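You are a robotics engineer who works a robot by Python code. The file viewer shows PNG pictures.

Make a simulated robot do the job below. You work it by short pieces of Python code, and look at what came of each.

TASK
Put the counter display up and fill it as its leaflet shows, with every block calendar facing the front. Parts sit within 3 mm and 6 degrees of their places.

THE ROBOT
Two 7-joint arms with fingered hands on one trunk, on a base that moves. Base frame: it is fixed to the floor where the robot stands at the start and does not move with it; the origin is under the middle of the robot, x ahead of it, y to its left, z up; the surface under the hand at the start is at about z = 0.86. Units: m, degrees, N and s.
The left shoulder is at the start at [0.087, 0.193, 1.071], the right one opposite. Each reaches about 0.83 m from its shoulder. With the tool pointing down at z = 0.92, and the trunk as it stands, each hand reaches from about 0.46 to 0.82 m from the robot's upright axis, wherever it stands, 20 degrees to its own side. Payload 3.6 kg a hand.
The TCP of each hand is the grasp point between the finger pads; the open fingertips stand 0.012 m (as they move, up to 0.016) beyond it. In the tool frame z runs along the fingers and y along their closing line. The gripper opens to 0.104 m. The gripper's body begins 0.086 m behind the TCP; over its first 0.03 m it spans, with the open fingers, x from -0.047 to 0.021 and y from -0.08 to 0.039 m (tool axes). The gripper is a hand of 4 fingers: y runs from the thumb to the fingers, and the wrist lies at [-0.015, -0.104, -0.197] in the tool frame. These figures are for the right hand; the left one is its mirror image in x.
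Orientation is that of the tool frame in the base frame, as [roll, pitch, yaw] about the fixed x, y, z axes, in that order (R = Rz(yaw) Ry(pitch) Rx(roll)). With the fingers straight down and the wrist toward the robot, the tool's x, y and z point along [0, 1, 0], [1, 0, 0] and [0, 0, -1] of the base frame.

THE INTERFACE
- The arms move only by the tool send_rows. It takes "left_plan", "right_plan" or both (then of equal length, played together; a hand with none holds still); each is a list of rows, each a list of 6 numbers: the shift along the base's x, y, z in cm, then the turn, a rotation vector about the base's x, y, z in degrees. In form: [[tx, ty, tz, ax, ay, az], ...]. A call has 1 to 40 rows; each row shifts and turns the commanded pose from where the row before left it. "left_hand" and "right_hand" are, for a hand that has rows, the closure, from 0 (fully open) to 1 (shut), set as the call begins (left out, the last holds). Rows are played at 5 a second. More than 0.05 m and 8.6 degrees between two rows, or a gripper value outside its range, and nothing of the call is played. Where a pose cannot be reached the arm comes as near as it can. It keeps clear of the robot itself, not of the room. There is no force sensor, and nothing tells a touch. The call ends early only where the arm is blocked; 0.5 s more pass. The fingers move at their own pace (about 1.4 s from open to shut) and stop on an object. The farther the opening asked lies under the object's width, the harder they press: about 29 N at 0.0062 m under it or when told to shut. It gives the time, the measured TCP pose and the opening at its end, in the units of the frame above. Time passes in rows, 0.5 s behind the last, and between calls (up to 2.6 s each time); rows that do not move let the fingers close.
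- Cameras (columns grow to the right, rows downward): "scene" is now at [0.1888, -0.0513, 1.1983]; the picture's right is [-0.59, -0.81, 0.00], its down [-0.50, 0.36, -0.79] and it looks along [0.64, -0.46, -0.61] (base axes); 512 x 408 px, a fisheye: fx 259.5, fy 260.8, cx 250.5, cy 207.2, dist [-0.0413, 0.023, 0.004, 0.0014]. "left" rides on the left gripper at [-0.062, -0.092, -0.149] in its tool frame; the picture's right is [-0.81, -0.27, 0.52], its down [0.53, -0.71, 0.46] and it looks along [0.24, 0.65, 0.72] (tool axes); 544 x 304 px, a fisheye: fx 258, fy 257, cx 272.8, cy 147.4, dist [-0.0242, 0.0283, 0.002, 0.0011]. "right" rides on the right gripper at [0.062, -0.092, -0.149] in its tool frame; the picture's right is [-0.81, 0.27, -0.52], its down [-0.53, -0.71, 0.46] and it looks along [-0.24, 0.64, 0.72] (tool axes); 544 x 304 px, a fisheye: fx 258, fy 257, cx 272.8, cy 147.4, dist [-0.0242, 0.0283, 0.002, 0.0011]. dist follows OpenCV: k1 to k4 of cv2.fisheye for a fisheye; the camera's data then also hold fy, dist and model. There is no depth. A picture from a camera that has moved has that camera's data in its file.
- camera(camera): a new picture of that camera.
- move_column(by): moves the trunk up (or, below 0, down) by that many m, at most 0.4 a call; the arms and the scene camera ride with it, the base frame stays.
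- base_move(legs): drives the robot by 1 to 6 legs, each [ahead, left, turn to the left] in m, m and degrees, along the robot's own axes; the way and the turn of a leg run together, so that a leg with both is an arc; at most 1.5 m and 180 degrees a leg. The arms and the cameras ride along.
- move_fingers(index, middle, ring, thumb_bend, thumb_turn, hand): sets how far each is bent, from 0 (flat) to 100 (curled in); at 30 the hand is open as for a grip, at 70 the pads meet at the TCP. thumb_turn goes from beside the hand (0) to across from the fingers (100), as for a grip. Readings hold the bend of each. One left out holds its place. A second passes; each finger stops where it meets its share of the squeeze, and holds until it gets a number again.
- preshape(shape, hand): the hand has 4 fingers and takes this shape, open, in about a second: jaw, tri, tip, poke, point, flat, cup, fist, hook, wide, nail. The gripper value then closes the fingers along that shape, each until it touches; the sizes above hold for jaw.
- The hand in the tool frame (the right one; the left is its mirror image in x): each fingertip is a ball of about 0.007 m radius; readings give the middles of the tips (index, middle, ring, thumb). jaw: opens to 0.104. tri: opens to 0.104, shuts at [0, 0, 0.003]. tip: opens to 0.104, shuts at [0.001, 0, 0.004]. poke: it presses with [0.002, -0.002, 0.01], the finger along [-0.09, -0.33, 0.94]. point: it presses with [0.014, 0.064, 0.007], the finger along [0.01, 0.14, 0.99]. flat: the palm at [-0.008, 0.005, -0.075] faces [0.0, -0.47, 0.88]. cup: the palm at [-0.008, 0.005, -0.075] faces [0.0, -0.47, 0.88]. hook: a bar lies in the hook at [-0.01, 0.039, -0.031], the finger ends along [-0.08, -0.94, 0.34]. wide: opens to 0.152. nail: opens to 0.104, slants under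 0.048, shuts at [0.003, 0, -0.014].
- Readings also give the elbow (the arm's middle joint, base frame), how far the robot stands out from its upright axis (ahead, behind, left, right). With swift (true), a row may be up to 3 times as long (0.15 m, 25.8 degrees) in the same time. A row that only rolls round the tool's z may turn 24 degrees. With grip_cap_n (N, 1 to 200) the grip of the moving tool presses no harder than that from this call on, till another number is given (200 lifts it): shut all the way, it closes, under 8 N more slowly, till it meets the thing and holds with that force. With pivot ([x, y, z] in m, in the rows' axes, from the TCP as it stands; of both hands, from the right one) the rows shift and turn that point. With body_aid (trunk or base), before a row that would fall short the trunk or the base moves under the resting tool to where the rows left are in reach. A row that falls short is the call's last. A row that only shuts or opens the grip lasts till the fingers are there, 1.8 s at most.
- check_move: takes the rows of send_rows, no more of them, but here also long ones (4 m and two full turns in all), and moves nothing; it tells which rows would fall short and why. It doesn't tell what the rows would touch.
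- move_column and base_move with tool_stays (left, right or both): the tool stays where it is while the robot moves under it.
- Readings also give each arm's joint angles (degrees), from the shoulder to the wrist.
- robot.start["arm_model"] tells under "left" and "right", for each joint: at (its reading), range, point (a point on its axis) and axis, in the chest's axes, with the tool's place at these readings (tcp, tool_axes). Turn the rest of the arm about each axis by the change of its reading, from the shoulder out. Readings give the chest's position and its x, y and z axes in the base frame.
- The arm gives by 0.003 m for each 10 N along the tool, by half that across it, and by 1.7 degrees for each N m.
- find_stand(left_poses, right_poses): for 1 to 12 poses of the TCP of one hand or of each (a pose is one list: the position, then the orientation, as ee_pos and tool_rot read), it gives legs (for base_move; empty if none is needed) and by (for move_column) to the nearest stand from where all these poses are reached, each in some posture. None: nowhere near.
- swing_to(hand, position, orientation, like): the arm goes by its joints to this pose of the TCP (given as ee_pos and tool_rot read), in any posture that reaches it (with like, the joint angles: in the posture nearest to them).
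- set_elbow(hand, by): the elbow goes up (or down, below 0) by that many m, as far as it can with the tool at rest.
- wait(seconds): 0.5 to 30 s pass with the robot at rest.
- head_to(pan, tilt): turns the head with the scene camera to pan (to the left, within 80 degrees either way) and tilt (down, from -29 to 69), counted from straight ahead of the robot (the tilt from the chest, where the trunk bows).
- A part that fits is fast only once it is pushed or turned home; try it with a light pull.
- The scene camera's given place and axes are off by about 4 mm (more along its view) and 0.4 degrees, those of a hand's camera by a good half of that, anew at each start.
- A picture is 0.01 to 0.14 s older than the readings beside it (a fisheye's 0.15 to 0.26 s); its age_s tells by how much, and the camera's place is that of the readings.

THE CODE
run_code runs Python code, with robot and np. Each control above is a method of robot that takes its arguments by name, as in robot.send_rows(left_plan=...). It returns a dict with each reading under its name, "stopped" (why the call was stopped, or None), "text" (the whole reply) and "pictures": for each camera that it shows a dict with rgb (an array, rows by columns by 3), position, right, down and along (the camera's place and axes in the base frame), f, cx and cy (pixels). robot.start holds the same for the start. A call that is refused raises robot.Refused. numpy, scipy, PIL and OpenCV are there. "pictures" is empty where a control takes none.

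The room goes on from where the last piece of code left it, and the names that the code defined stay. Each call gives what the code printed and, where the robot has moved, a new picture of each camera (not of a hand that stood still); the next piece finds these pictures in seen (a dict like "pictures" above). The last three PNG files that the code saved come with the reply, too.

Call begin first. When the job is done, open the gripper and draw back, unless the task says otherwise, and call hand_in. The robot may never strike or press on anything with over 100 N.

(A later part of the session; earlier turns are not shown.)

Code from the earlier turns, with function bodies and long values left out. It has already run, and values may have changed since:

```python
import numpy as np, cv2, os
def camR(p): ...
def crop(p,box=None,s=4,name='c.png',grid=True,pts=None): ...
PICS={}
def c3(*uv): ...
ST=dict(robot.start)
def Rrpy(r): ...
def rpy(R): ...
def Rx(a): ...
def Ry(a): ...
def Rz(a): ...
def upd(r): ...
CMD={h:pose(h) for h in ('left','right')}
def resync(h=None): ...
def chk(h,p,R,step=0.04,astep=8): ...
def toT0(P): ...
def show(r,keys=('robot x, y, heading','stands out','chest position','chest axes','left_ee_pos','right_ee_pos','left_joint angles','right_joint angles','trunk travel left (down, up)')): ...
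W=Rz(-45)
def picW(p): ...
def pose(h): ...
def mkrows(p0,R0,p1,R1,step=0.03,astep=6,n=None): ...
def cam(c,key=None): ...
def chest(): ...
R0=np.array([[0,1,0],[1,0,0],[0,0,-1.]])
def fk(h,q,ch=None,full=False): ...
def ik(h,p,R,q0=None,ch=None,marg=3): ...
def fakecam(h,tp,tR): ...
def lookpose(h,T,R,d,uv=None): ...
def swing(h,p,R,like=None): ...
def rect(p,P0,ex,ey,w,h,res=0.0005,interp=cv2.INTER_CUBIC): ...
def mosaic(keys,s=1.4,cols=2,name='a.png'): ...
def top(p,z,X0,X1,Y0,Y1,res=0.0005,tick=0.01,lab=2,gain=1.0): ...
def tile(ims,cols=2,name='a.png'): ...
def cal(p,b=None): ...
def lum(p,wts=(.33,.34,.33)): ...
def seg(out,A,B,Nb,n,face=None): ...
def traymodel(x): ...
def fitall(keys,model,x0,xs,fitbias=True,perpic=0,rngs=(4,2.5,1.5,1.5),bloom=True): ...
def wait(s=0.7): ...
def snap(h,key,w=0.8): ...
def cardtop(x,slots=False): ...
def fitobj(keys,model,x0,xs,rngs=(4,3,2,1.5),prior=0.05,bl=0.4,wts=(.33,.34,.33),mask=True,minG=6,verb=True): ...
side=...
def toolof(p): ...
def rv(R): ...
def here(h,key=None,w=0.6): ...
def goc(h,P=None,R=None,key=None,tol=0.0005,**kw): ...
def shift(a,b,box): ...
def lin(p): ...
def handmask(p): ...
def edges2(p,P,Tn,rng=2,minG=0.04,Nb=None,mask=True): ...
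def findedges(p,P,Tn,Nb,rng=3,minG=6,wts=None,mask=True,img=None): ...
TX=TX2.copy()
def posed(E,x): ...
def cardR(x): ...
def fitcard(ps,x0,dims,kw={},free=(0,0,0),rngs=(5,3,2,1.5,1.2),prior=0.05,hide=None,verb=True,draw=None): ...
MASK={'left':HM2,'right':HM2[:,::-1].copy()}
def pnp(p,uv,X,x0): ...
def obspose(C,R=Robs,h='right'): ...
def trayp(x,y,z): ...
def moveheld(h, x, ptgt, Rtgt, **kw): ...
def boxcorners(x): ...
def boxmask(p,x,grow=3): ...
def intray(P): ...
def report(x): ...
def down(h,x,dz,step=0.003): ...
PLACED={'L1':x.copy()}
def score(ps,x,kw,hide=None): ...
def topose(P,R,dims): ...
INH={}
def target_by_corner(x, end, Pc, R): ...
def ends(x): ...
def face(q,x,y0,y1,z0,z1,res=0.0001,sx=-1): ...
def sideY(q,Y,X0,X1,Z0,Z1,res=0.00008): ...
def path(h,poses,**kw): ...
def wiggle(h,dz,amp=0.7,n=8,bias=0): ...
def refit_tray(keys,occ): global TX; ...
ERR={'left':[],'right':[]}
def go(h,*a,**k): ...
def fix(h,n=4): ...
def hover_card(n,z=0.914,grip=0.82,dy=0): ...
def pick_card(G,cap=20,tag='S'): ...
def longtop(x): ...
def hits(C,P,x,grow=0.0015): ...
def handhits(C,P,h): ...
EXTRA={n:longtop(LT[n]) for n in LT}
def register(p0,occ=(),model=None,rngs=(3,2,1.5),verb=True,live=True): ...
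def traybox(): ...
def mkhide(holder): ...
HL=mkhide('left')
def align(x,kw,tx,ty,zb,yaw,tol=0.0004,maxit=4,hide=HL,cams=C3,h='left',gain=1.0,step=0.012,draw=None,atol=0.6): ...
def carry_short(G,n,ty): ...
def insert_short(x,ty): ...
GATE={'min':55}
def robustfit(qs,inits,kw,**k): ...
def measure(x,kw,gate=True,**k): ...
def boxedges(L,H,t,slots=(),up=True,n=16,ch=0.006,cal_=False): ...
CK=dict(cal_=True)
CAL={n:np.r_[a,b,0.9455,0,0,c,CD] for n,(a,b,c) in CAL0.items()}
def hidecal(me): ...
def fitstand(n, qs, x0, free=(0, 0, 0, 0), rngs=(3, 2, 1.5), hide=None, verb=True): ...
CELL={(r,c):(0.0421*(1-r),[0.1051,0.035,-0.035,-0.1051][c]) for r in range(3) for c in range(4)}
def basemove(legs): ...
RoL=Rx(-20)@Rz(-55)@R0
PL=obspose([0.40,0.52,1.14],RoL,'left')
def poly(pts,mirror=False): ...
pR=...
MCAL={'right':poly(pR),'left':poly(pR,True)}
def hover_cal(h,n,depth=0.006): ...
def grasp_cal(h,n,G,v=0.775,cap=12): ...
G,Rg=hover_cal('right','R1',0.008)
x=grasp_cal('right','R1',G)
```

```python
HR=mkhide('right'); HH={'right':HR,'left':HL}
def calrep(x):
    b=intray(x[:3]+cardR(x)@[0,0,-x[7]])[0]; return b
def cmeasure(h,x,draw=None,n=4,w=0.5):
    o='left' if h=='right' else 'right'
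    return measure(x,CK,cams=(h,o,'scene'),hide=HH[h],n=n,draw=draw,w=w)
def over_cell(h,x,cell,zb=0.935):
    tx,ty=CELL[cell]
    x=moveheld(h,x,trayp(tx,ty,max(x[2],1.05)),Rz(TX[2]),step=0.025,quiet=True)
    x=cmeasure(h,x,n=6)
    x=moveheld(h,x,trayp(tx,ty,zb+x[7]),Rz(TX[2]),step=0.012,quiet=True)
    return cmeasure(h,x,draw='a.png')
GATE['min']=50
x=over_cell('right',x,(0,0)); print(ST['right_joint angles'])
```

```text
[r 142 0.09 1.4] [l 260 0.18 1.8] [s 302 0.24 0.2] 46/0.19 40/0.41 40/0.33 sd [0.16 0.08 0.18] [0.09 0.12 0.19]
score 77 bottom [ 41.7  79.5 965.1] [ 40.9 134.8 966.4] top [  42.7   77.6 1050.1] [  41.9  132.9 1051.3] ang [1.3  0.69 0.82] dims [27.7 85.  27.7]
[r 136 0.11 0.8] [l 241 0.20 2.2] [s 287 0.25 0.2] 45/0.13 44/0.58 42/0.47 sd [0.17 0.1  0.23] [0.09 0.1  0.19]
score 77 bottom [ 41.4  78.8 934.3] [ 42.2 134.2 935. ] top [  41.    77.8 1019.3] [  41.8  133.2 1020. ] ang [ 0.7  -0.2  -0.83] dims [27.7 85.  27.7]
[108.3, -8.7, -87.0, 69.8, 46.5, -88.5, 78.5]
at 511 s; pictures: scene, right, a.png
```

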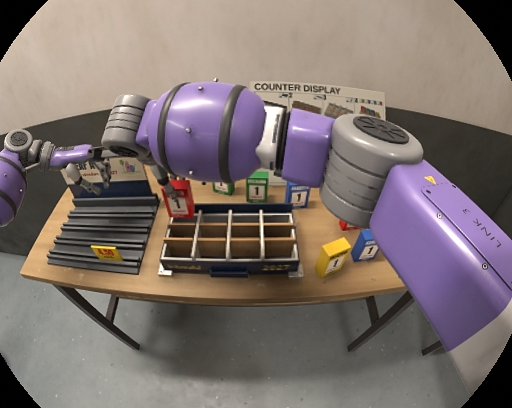

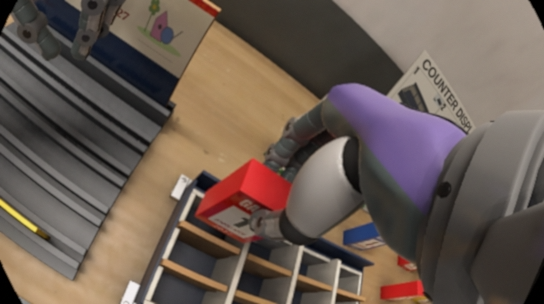

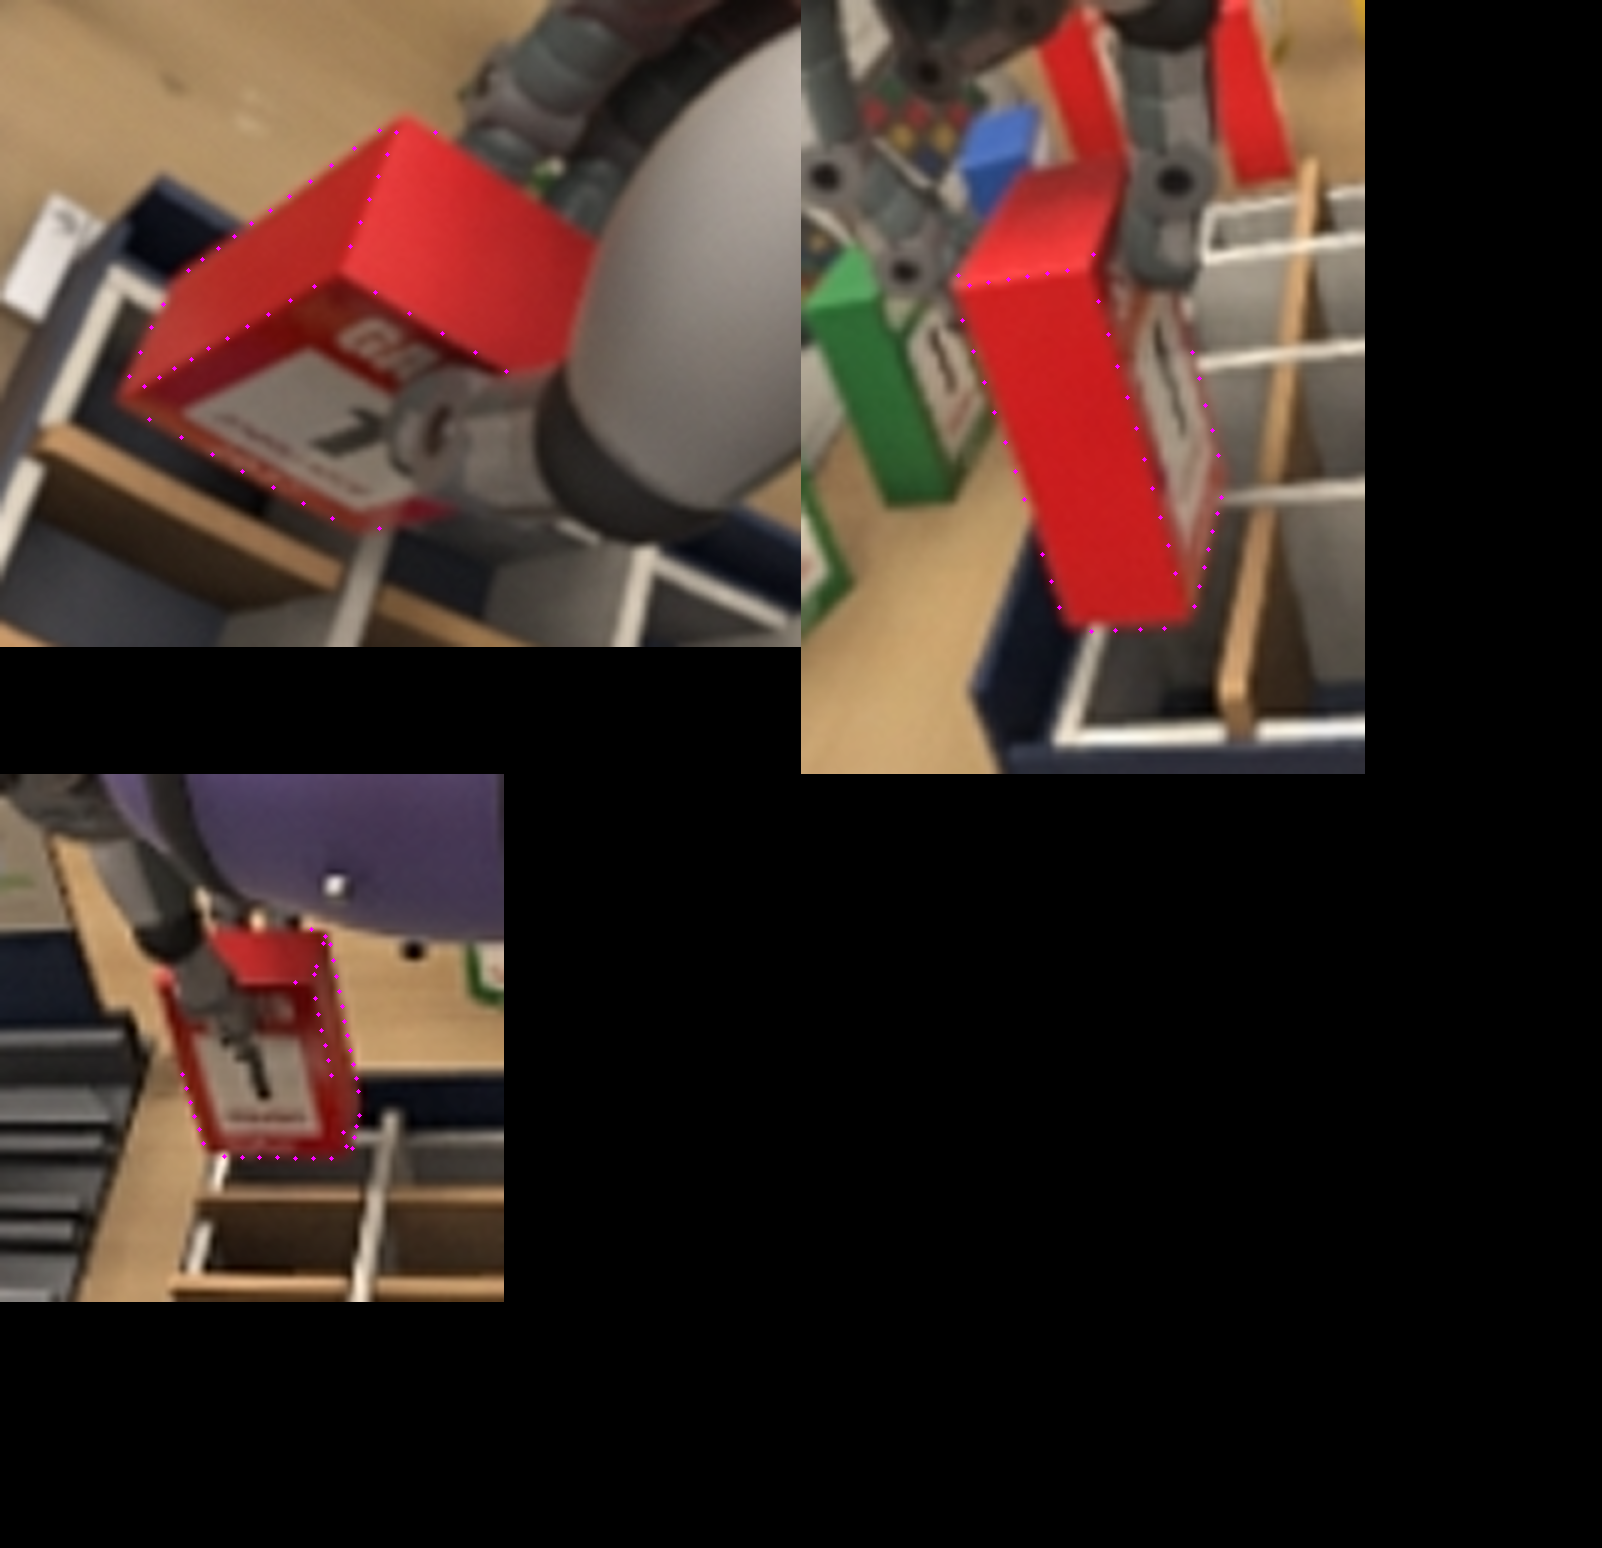

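```python
qs=[register('m_'+c,[x],verb=False) for c in ('right','left','scene')]
xf=fitcard(qs,x,x[6:],CK,free=(1,1,1),hide=HR,rngs=(2,1.5,1.2)); report(xf)
def lower_cal(h,x,cell,ztop,dx=0):
    tx,ty=CELL[cell]
    x=moveheld(h,x,trayp(tx+dx,ty,0.926+x[7]),Rz(TX[2]),step=0.006,quiet=True)
    x=moveheld(h,x,trayp(tx+dx,ty,0.975),Rz(TX[2]),step=0.01,quiet=True)
    GATE['min']=35; x=cmeasure(h,x); GATE['min']=50
    assert abs(x[2]-0.975)<0.004
    x=moveheld(h,x,trayp(tx+dx,ty,ztop),Rz(TX[2]),step=0.006,quiet=True)
    return x
x=xf
x=lower_cal('right',x,(0,0),0.8627+x[7]+0.001)
GATE['min']=30; x=cmeasure('right',x,draw='a.png')
```

```text
45/0.14 42/0.31 40/0.26 sd [0.15 0.12 0.21] [0.11 0.15 0.18]
bottom [ 40.6  78.9 936.1] [ 41.2 134.8 937.2] top [  41.2   77.2 1018.4] [  41.9  133.1 1019.6] ang [ 1.18  0.47 -0.66] dims [28.  82.4 27.2]
[r 130 0.11 1.9] [l 180 0.17 1.8] [s 279 0.23 0.4] 27/0.12 25/0.27 18/0.32 sd [0.18 0.1  0.28] [0.23 0.28 0.25]
score 51 bottom [ 39.8  79.2 889.8] [ 38.8 135.1 891. ] top [ 42.1  77.4 972.2] [ 41.1 133.3 973.4] ang [1.24 1.59 1.03] dims [28.  82.4 27.2]
[r 127 0.12 1.6] [l 125 0.19 1.9] [s 239 0.25 0.4] 22/0.14 16/0.23 4/0.52 sd [0.21 0.15 0.43] [0.46 0.54 0.28]
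score 32 bottom [ 43.8  78.6 864.8] [ 43.7 134.5 866.4] top [ 41.   76.2 947.1] [ 40.9 132.  948.7] ang [ 1.69 -1.92  0.09] dims [28.  82.4 27.2]
at 516 s; pictures: scene, right, a.png
```

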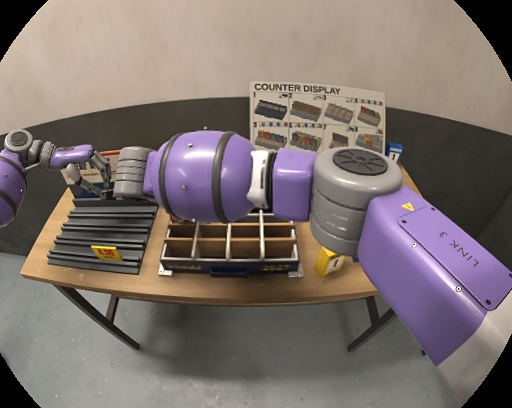

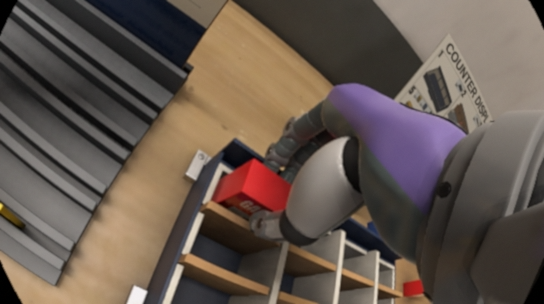

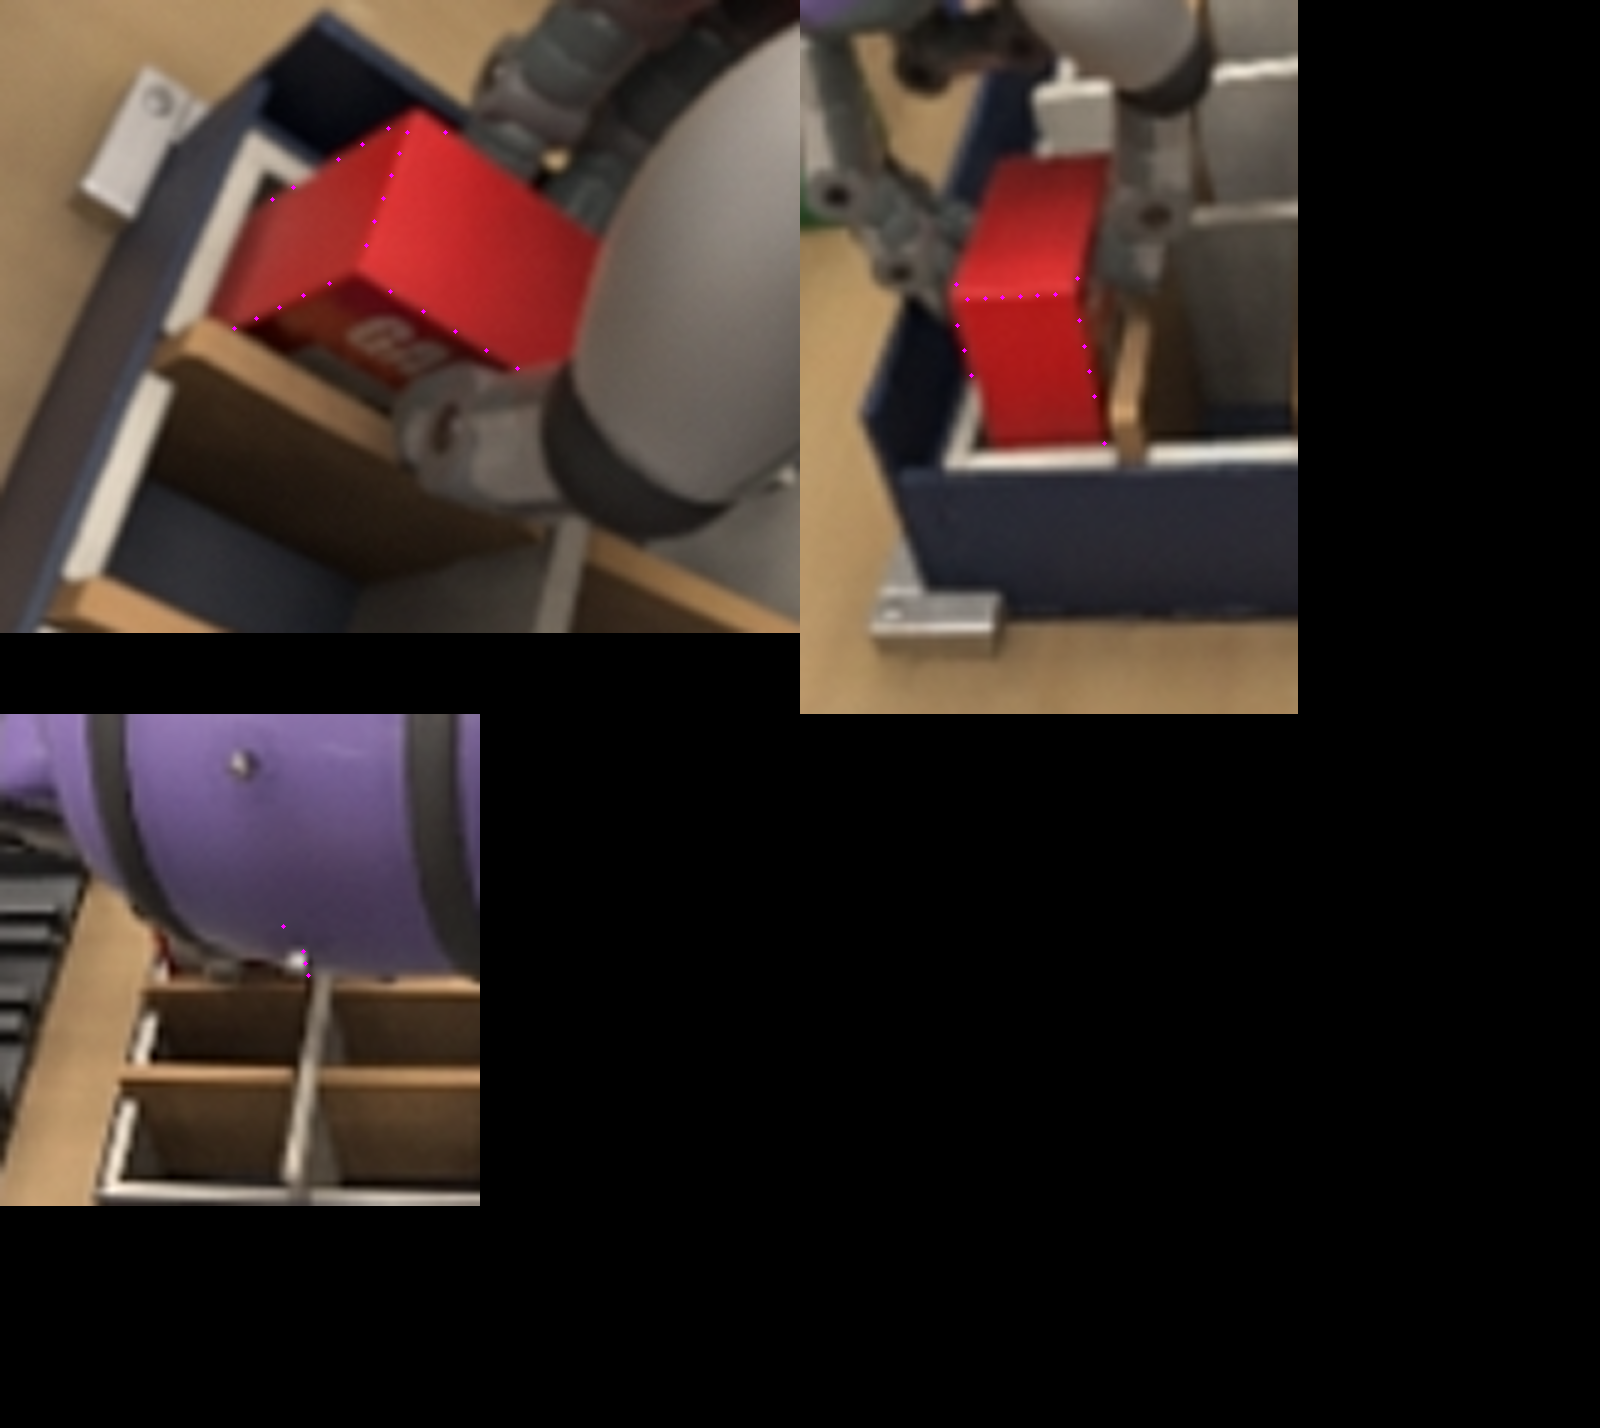

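```python
def hideplaced(me):
    def hide(p,P):
        C=p['position']; bad=np.zeros(len(P),bool)
        for k,o in list(PLACED.items())+list(CAL.items()):
            if k!=me: bad|=hits(C,P,o,0.0007)
        for cx,cy,L,t,zt in [(-0.064,0,0.1445,0.007,0.9085),(0.063,0,0.1445,0.005,0.9085),(0,0.1408,0.0035,0.135,0.9085),(0,-0.1408,0.0035,0.135,0.9085)]:
            bad|=hits(C,P,np.r_[trayp(cx,cy,zt),0,0,TX[2],L,0.048,t],0.0005)
        for h in ('left','right'):
            if h!=p['cam']: bad|=handhits(C,P,h)
        return bad|(P[:,2]<0.90)
    return hide
CD=np.array([0.0279,0.083,0.0275]); ZT=0.9460; WHERE={}
def check_cell(h,n,cell,freez=0,cams=None):
    tx,ty=CELL[cell]; x0=np.r_[trayp(tx,ty,ZT),0,0,TX[2],CD]; wait(0.5)
    o='left' if h=='right' else 'right'
    qs=[register(snap(c,'k_'+c,0),[x0],verb=False) for c in (cams or (h,o))]
    v=fitstand(n,qs,x0,free=(freez,0,0,0),rngs=(4,3,2,1.5),hide=hideplaced(n))
    d=(intray(v[:3])[0,:2]-[tx,ty])*1000; print(n,'in',cell,'off mm',np.round(d,1),'yaw %.1f'%(v[5]-TX[2]))
    PLACED[n]=v; WHERE[n]=cell; return v
go('right',CMD['right'][0]+[0,0,-0.0012],quiet=True)
go('right',grip=0.68,extra=3); INH.clear()
go('right',CMD['right'][0]+[0,0,0.025],step=0.008,quiet=True); go('right',CMD['right'][0]+[0,-0.04,0.04],Rz(TX[2])@R0,quiet=True)
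v=check_cell('right','R1',(0,0),freez=1)
```

```text
right at [0.4956 0.242  0.9414] err mm [-1.2  1.5 -1.2] deg [ 0.3 -0.1 -0.1] w 0.0326 t 518.0
R1 77 res 0.31 [495.2 242.2 947.3] yaw -0.0 [27.9 83.  27.5]
R1 in (0, 0) off mm [1.1 0.8] yaw -0.6
at 520 s; pictures: scene, right
```

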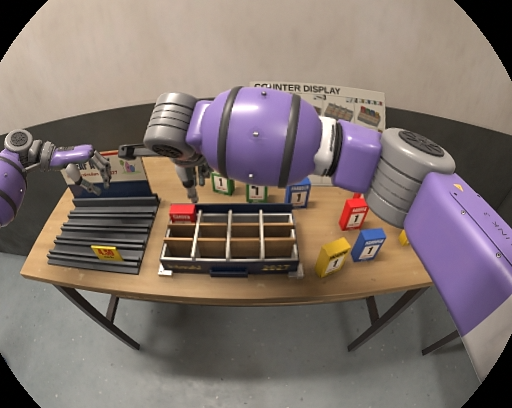

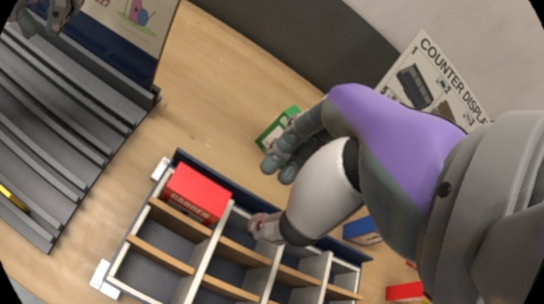

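```python
ZT=0.9472; CD=np.array([0.0279,0.0842,0.0275]); PLACED['R1'][6:]=CD
for n in CAL: CAL[n][6:]=CD
def shiftheld(h,x,tgt,**kw):
    d=np.array(tgt)-x[:3]; go(h,CMD[h][0]+d,quiet=True,**kw); x=x.copy(); x[:3]+=d; return x
def place_back(h,n,cell,x):
    tx,ty=CELL[cell]; GATE['min']=50
    x=over_cell(h,x,cell)
    x=moveheld(h,x,trayp(tx,ty,0.927+x[7]),Rz(TX[2]),step=0.006,quiet=True); x=cmeasure(h,x)
    b=calrep(x); assert np.abs(b[:2]-[tx,ty]).max()<0.0025,b
    # aim the middle of the block at the cell's centre
    m=intray(x[:3]+cardR(x)@[0,0,-x[7]*0.7])[0]; d=Rz(TX[2])@np.r_[np.array([tx,ty])-m[:2],0]
    x=shiftheld(h,x,x[:3]+d+[0,0,-0.005],step=0.005)
    x=shiftheld(h,x,np.r_[x[:2],0.965],step=0.012)
    x=shiftheld(h,x,np.r_[x[:2],ZT+0.0005],step=0.005); print('z err',np.round(ERR[h][-1][:3]*1000,1))
    go(h,grip=0.68,extra=3,quiet=True); INH.clear()
    go(h,CMD[h][0]+[0,0,0.025],step=0.008,quiet=True); go(h,CMD[h][0]+[0,-0.04 if h=='right' else 0.04,0.04],Rz(TX[2])@R0,quiet=True)
    return check_cell(h,n,cell,freez=1)
G,Rg=hover_cal('right','G2',0.007); x=grasp_cal('right','G2',G)
v=place_back('right','G2',(0,1),x)
```

```text
fix right [-2.6  0.2 -1.4] [ 0.29 -0.12  0.1 ]
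G2 46 res 0.36 [622.6  73.9 943. ] yaw -3.2 [27.9 84.2 27.5]
rel [ 1.  -1.1] cmd [-0.8 -0.9 -0. ]
0.0242 [[0.0088, 0.0178, 0.0035], [-0.0094, 0.0185, 0.0041], [-0.0241, -0.0055, -0.0648], [0.0003, -0.02, 0.0023]]
38/0.13 sd [0.57 0.29 0.99] [0.17 0.19 0.22]
score 32 [ 0.0007 -0.0019  0.0057] [-0.3 -2.3  2. ] 0.0256 [[0.0094, 0.0188, 0.0042], [-0.009, 0.0193, 0.0041], [-0.0245, -0.0053, -0.0619], [0.0003, -0.02, 0.0023]]
[r 178 0.12 0.7] [l 241 0.18 2.2] [s 284 0.25 0.3] 43/0.30 35/0.49 41/0.55 sd [0.14 0.1  0.2 ] [0.12 0.19 0.21]
score 49 bottom [ 36.5  11.1 966.6] [ 37.8  66.9 968.9] top [  38.5    7.6 1050.7] [  39.8   63.3 1053. ] ang [ 2.38  1.43 -1.34] dims [27.9 84.2 27.5]
[r 163 0.10 2.1] [l 232 0.19 2.1] [s 268 0.24 0.3] 43/0.19 34/0.44 36/0.46 sd [0.15 0.1  0.19] [0.11 0.11 0.22]
score 70 bottom [ 40.5   8.2 934.2] [ 40.2  64.  935. ] top [  42.9    7.  1018.4] [  42.6   62.8 1019.2] ang [0.82 1.64 0.32] dims [27.9 84.2 27.5]
[r 162 0.11 0.4] [l 228 0.20 2.2] [s 267 0.25 0.2] 41/0.16 33/0.55 26/0.34 sd [0.16 0.1  0.22] [0.11 0.11 0.24]
score 65 bottom [ 42.8   7.5 927.3] [ 42.7  63.3 927.3] top [  43.2    7.5 1011.5] [  43.1   63.3 1011.5] ang [-0.02  0.24  0.08] dims [27.9 84.2 27.5]
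z err [ 1.4 -0.3  1.3]
G2 67 res 0.20 [492.9 171.8 947.5] yaw 1.1 [27.9 84.2 27.5]
G2 in (0, 1) off mm [-2.   0.4] yaw 0.5
at 544 s; pictures: scene, right, a.png
```

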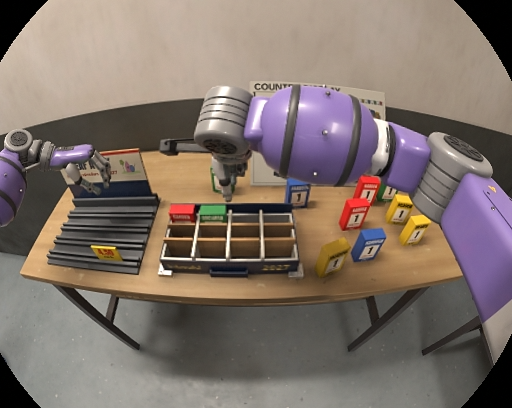

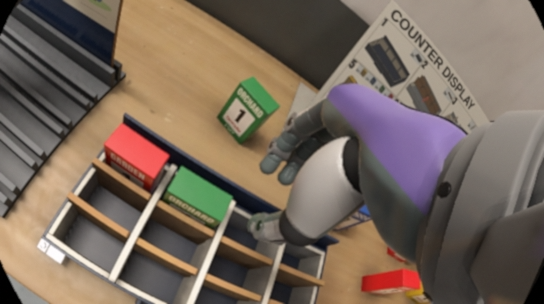

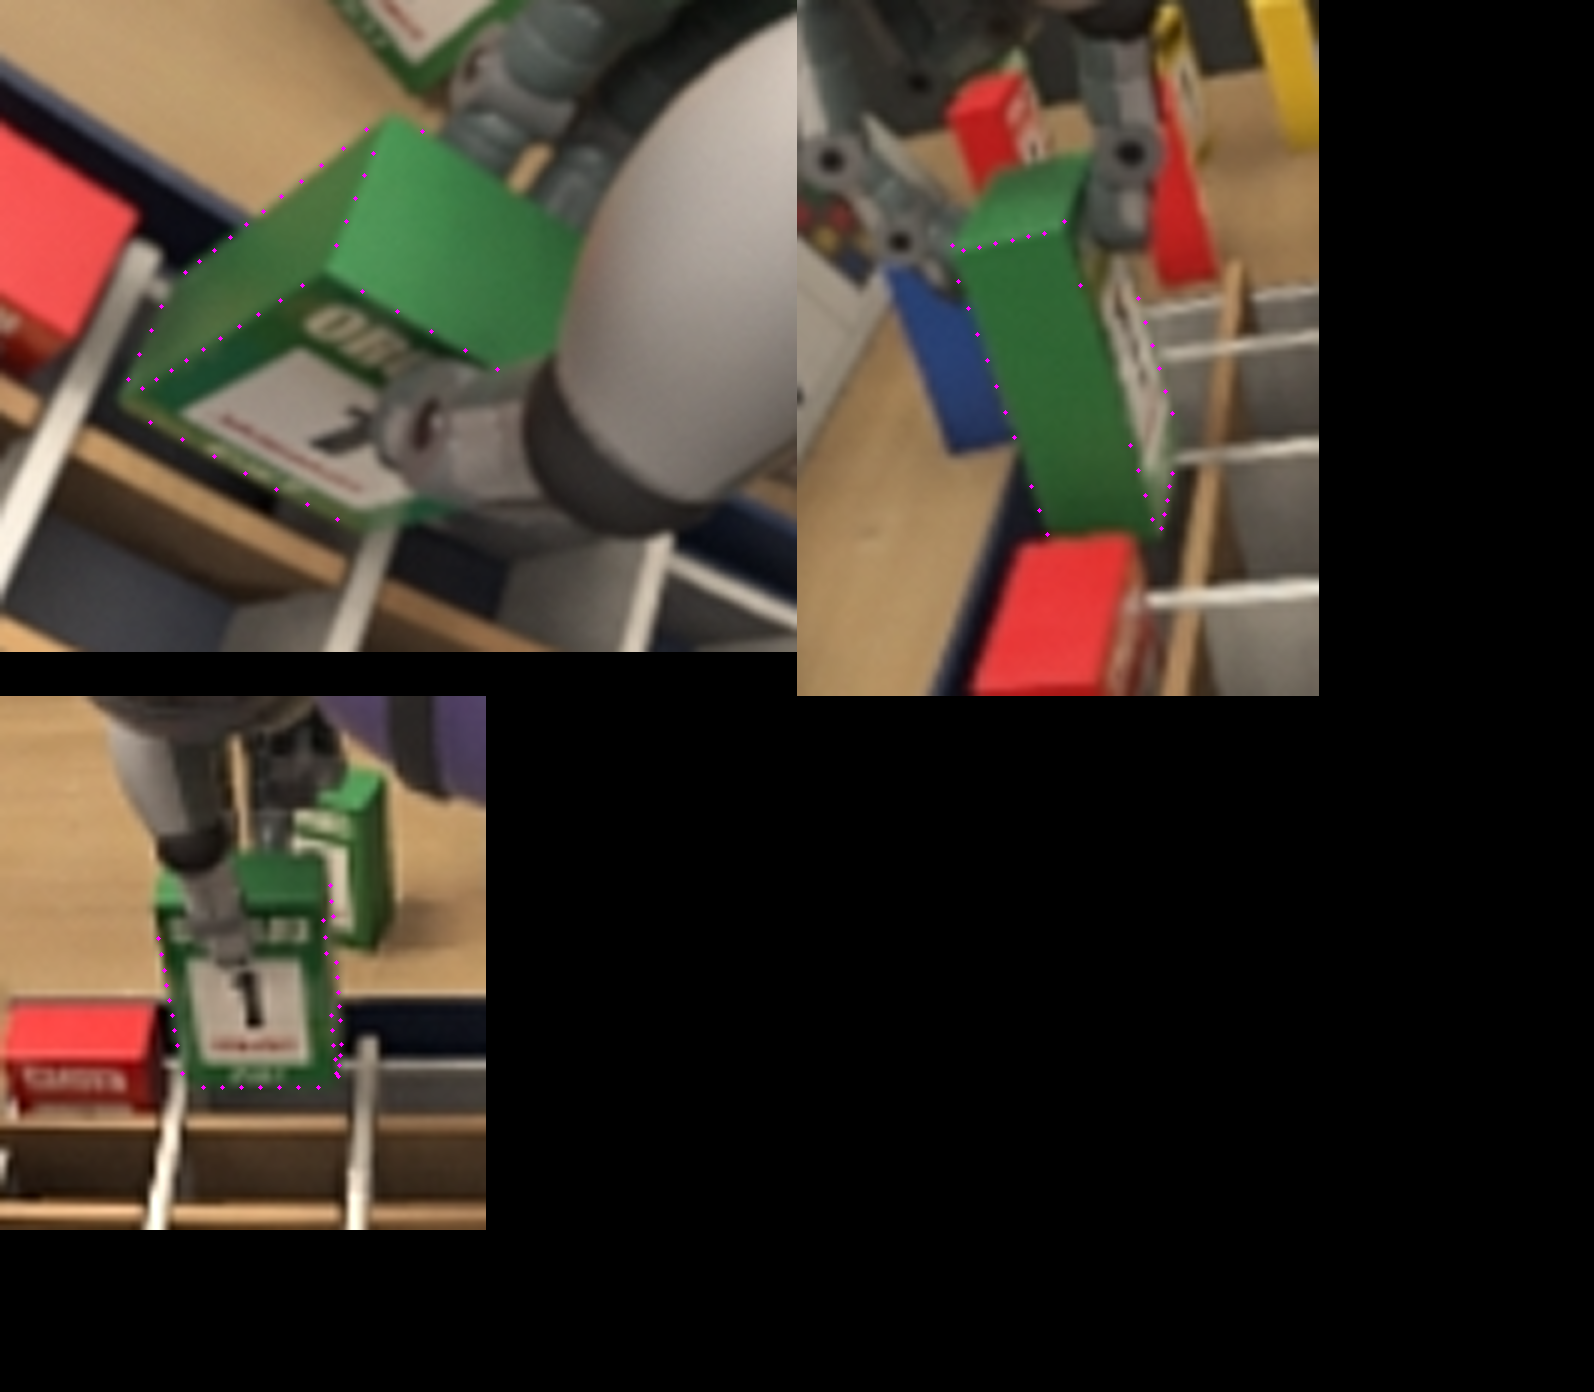

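```python
def reg0(k):
    global EXTRA,PLACED
    e,p_=EXTRA,PLACED; EXTRA,PLACED={},{}
    try: q=register(k,verb=False,live=False)
    finally: EXTRA,PLACED=e,p_
    return q
def gam(o,g=0.55): return np.ascontiguousarray((255*(o/255.)**g).astype(np.uint8))
qa,qb,qc,qd=[reg0(k) for k in ('L1b','e4','tr5','cl4')]
print(qa['position'],qb['position'])
tile([gam(side(qa,-0.0087,0.50,0.55,0.85,0.95,0.00014,0.005)),gam(side(qb,-0.0087,0.50,0.55,0.85,0.95,0.00014,0.005)),gam(side(qb,0.28,0.50,0.55,0.85,0.95,0.00014,0.005)),gam(side(qd,0.28,0.50,0.55,0.85,0.95,0.00014,0.005))],cols=4,name='a.png')
tile([gam(top(qb,0.9085,0.50,0.56,-0.03,0.30,res=0.00022,tick=0.005,lab=4)),gam(top(qb,0.93,0.50,0.56,-0.03,0.30,res=0.00022,tick=0.005,lab=4)),gam(top(reg0('d5'),0.93,0.50,0.56,-0.03,0.30,res=0.00022,tick=0.005,lab=4))],cols=1,name='b.png')
```

```text
[ 0.4694 -0.1702  1.131 ] [0.5386 0.0564 1.1951]
at 544 s; pictures: a.png, b.png
```

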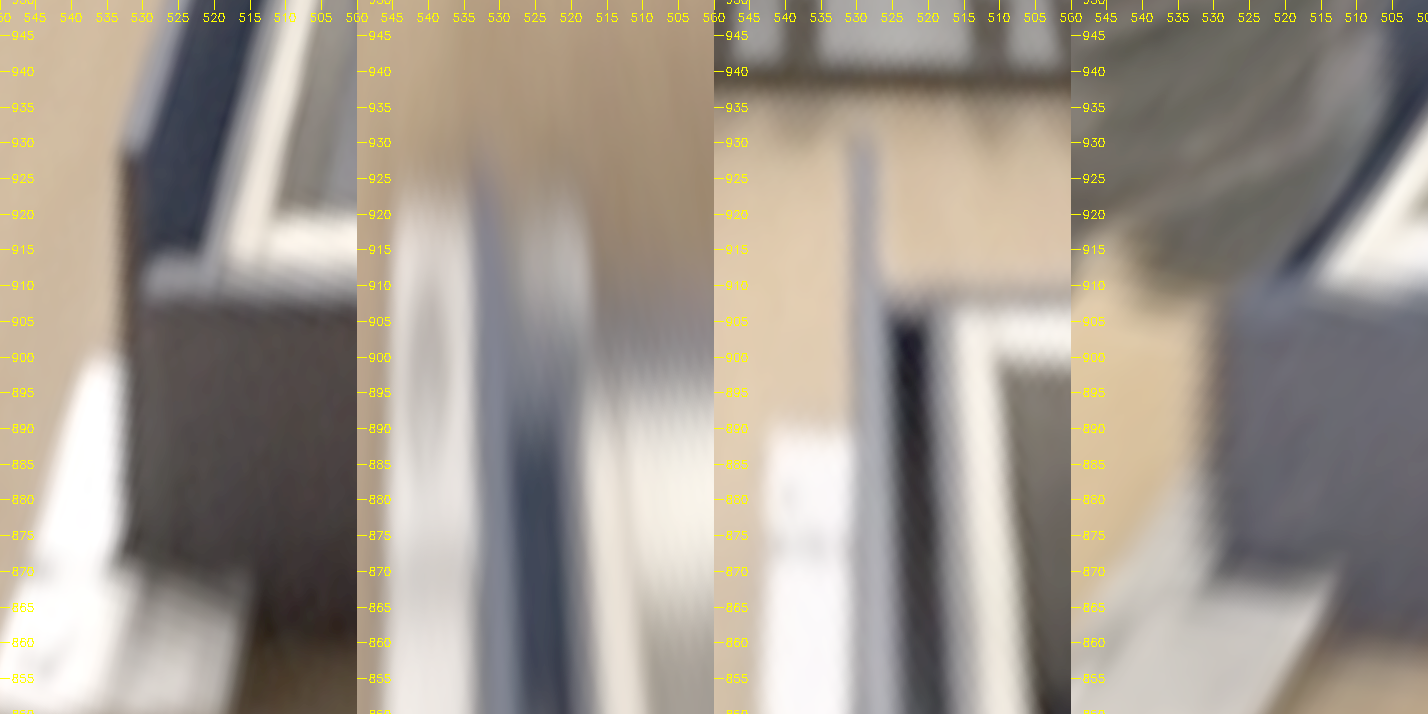

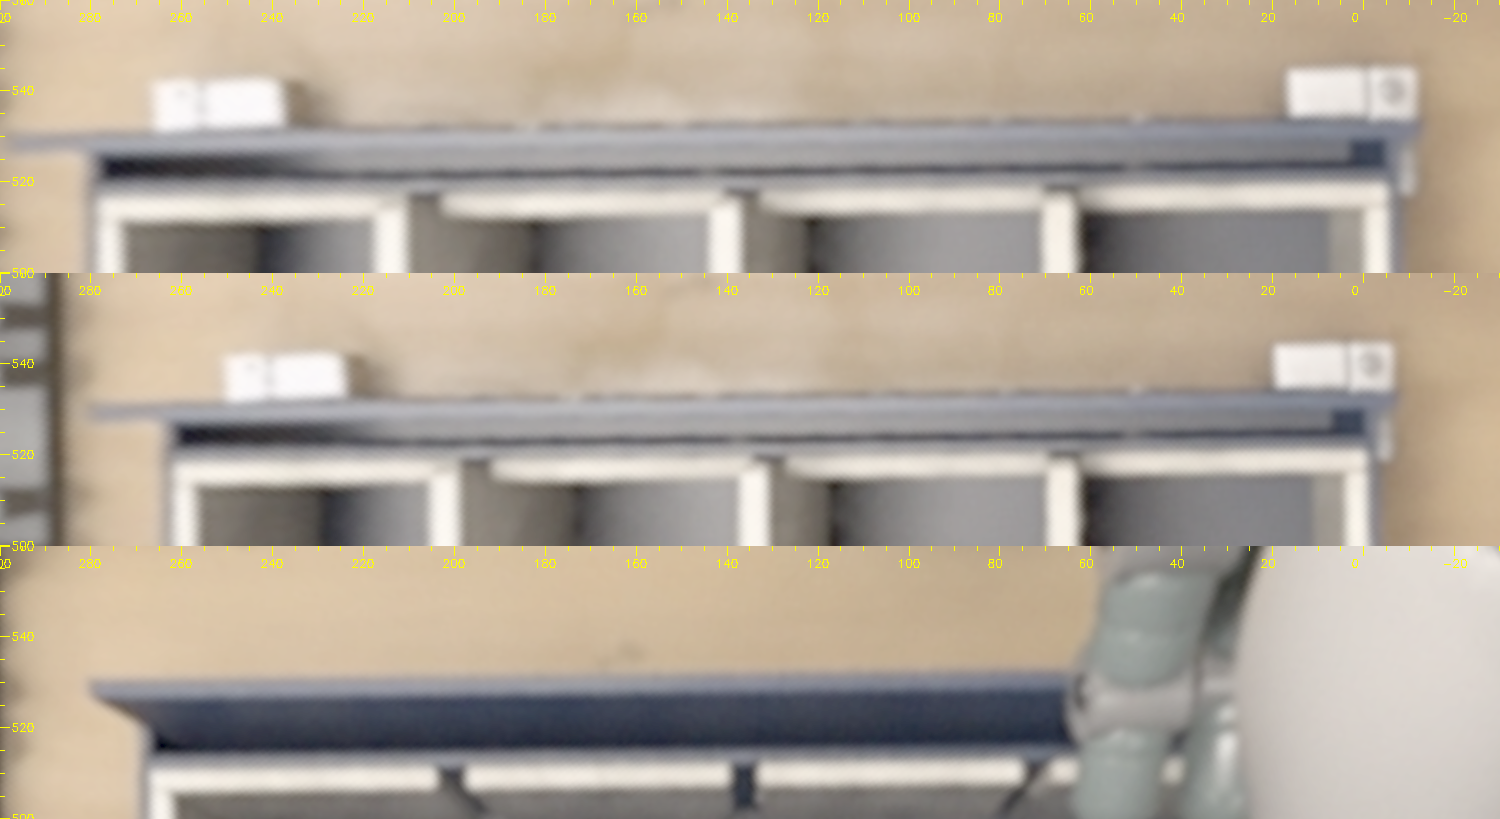

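```python
def fit_in_cell(h,n,x,cams=None):
    # upright fit of the held block, top edges only
    o='left' if h=='right' else 'right'; wait(0.4)
    qs=[register(snap(c,'k_'+c,0),[x],verb=False) for c in (cams or (h,o))]
    x0=x.copy(); x0[3:5]=0
    return fitstand(n,qs,x0,free=(1,0,0,0),rngs=(3,2,1.5),hide=hideplaced(n),verb=False)
def place_back(h,n,cell,x):
    tx,ty=CELL[cell]; GATE['min']=45
    x=over_cell(h,x,cell)
    x=moveheld(h,x,trayp(tx,ty,0.927+x[7]),Rz(TX[2]),step=0.006,quiet=True); x=cmeasure(h,x)
    b=calrep(x); assert np.abs(b[:2]-[tx,ty]).max()<0.0025,b
    m=intray(x[:3]+cardR(x)@[0,0,-x[7]*0.7])[0]; d=Rz(TX[2])@np.r_[np.array([tx,ty])-m[:2],0]
    x=shiftheld(h,x,x[:3]+d+[0,0,-0.005],step=0.005)
    x=shiftheld(h,x,np.r_[x[:2],0.965],step=0.012)
    x=shiftheld(h,x,np.r_[x[:2],ZT+0.003],step=0.005)
    v=fit_in_cell(h,n,x); print('pre',np.round((intray(v[:3])[0]-[tx,ty,ZT])*1000,1),'expected',np.round((intray(x[:3])[0]-[tx,ty,ZT])*1000,1))
    d=np.clip(x[:3]-v[:3],-0.002,0.002); go(h,CMD[h][0]+d*[0.8,0.8,1]+[0,0,-0.003],step=0.002,quiet=True)
    v=fit_in_cell(h,n,v); print('at release',np.round((intray(v[:3])[0]-[tx,ty,ZT])*1000,1))
    go(h,grip=0.68,extra=3,quiet=True); INH.clear()
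    go(h,CMD[h][0]+[0,0,0.025],step=0.008,quiet=True); go(h,CMD[h][0]+[0,-0.04 if h=='right' else 0.04,0.04],Rz(TX[2])@R0,quiet=True)
    return check_cell(h,n,cell,freez=1)
G,Rg=hover_cal('right','B1',0.007); x=grasp_cal('right','B1',G)
v=place_back('right','B1',(0,2),x)
```

```text
fix right [-0.1  0.5  1.6] [-0.24 -0.44 -0.21]
B1 48 res 0.20 [597.7 -30.8 943. ] yaw 7.8 [27.9 84.2 27.5]
rel [ 0.9 -0.6] cmd [-0.4  0.3 -0.2]
0.0249 [[0.0092, 0.0182, 0.0042], [-0.0081, 0.0179, 0.0045], [-0.0256, -0.0052, -0.063], [0.0005, -0.0228, 0.0032]]
44/0.14 sd [0.66 0.17 1.07] [0.11 0.21 0.2 ]
score 36 [-0.0004 -0.0008  0.0052] [ 0.2  0.5 -0.3] 0.0248 [[0.0092, 0.0182, 0.0042], [-0.0092, 0.0183, 0.0037], [-0.0253, -0.0062, -0.0622], [-0.0002, -0.022, 0.0029]]
[r 196 0.11 1.0] [l 240 0.19 2.0] [s 268 0.25 0.3] 43/0.17 45/0.40 25/0.47 sd [0.17 0.09 0.28] [0.1  0.12 0.18]
score 70 bottom [ 40.1 -62.8 967.6] [ 38.5  -7.  968.1] top [  41.3  -63.4 1051.8] [  39.6   -7.6 1052.2] ang [0.45 0.76 1.72] dims [27.9 84.2 27.5]
[r 182 0.12 1.1] [l 224 0.20 2.0] [s 252 0.26 0.1] 39/0.17 23/1.07 22/0.53 sd [0.2  0.12 0.31] [0.13 0.13 0.2 ]
score 45 bottom [ 44.5 -61.6 933. ] [ 44.5  -5.8 933.9] top [  41.9  -63.  1017.2] [  41.9   -7.2 1018.1] ang [ 0.96 -1.78  0.  ] dims [27.9 84.2 27.5]
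Traceback (most recent call last):
  File "code104", line 10, in place_back
    x=over_cell(h,x,cell)
  File "code99", line 13, in over_cell
    return cmeasure(h,x,draw='a.png')
  File "code99", line 7, in cmeasure
    return measure(x,CK,cams=(h,o,'scene'),hide=HH[h],n=n,draw=draw,w=w)
  File "code86", line 9, in measure
    if gate and GATE['last']<GATE['min']: raise Exception('poor fit %.0f'%GATE['last'])
                                          ^^^^^^^^^^^^^^^^^^^^^^^^^^^^^^^^^^^^^^^^^^^^^
Exception: poor fit 45
at 559 s; pictures: scene, right, a.png
```

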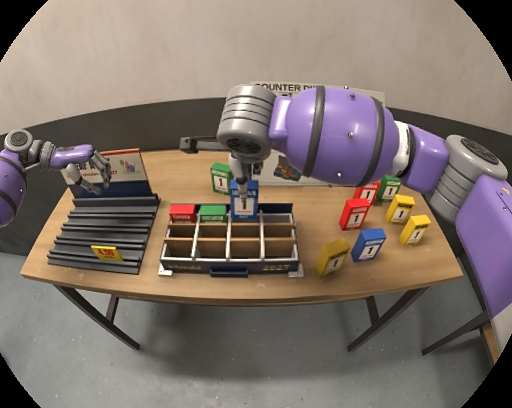

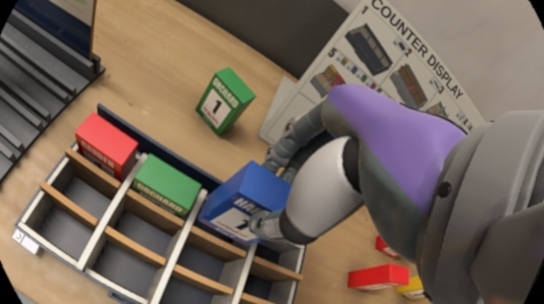

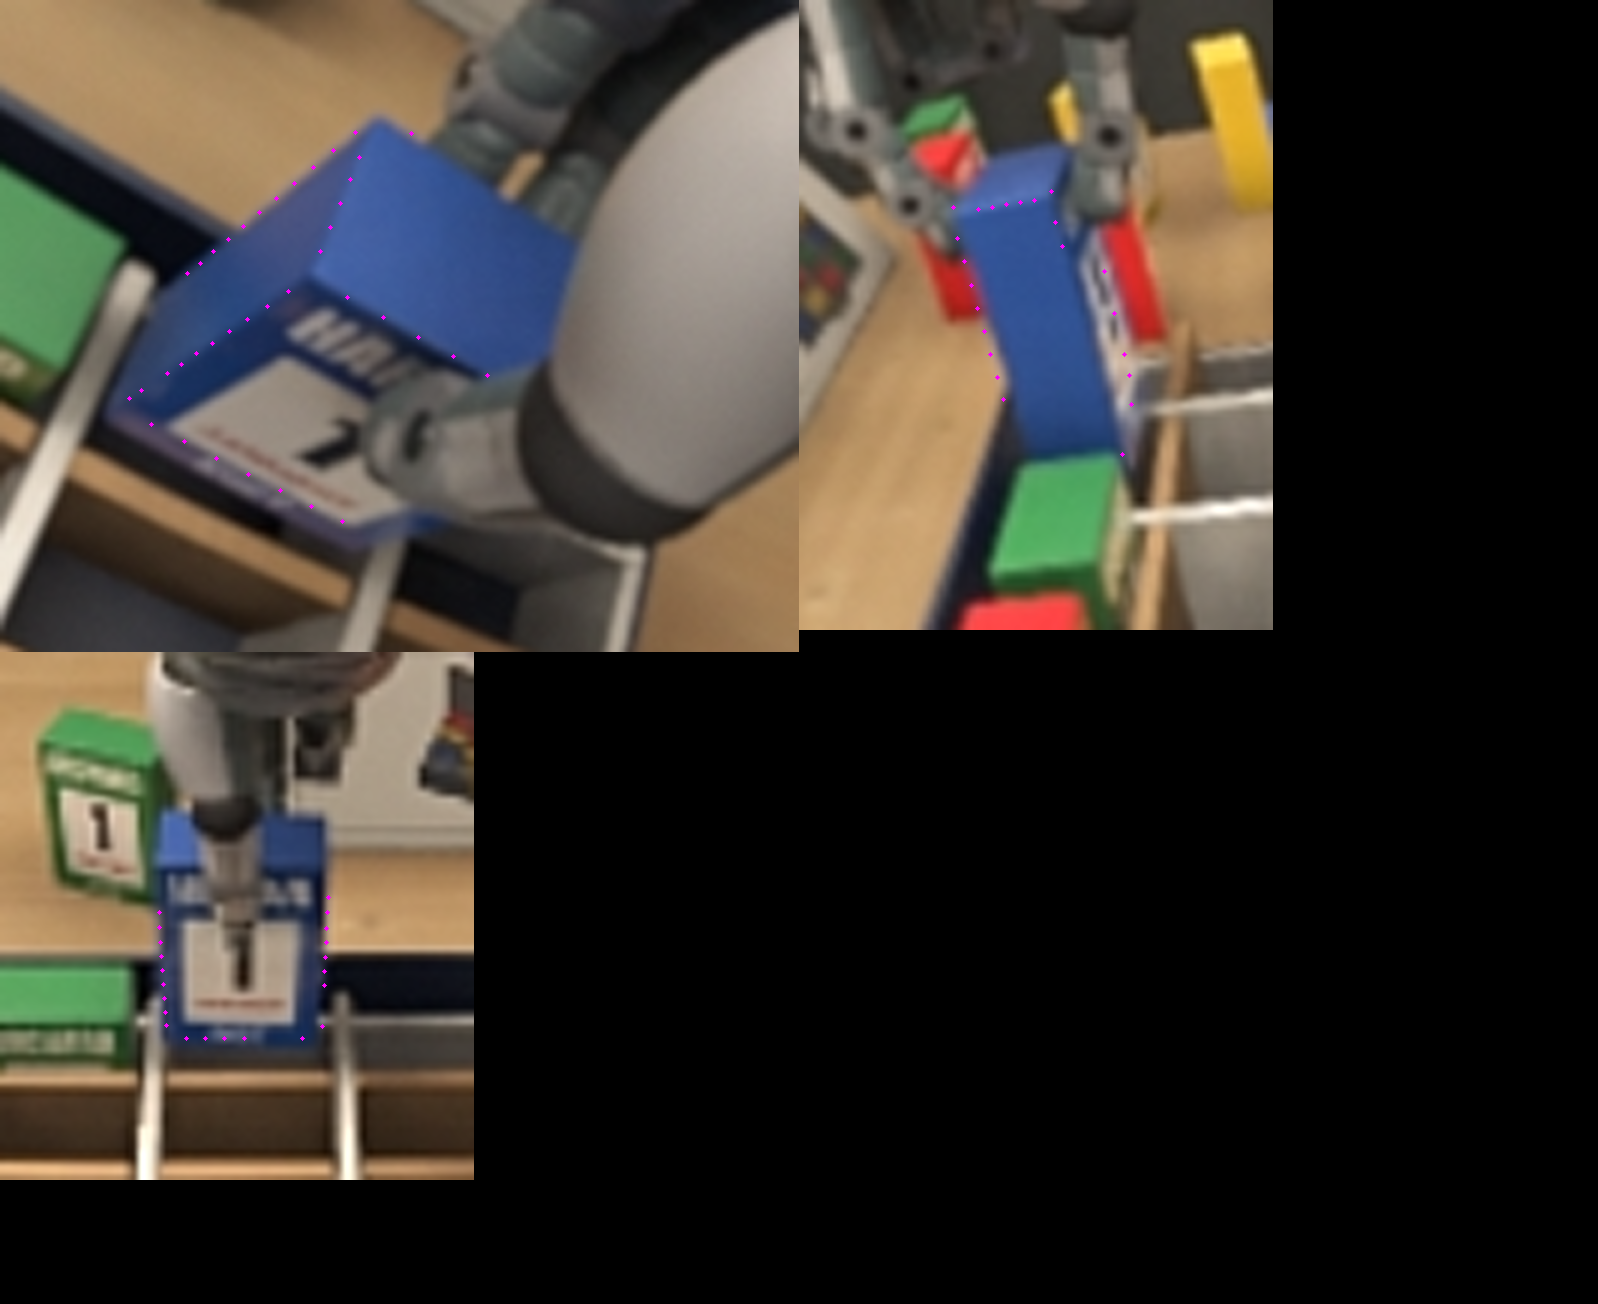

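```python
G2s=np.r_[0.6208,0.0741,0.943,0,0,-3.8,CD]; R1s=np.r_[0.5888,-0.1144,0.943,0,0,10.9,CD]; B1s=np.r_[0.5965,-0.0299,0.943,0,0,7.8,CD]
ims=[]
for k,xx in (('cl7',G2s),('cl11',G2s),('cr0',B1s),('e7',R1s)):
    q=reg0(k) if k[0]=='c' else cal(PICS[k]); o=face(q,xx,-0.035,0.035,-0.092,0.008,res=0.00016)
    for z in range(0,90,5): cv2.putText(o,str(z),(0,int((0.008+z/1000)/0.00016)+4),0,0.4,(255,255,0),1)
    for y in range(-30,31,10): cv2.putText(o,'|'+str(y),(int((0.035-y/1000)/0.00016)-2,12),0,0.4,(255,255,0),1)
    ims.append(o)
tile(ims,cols=4)
```

```text
at 559 s; pictures: a.png
```

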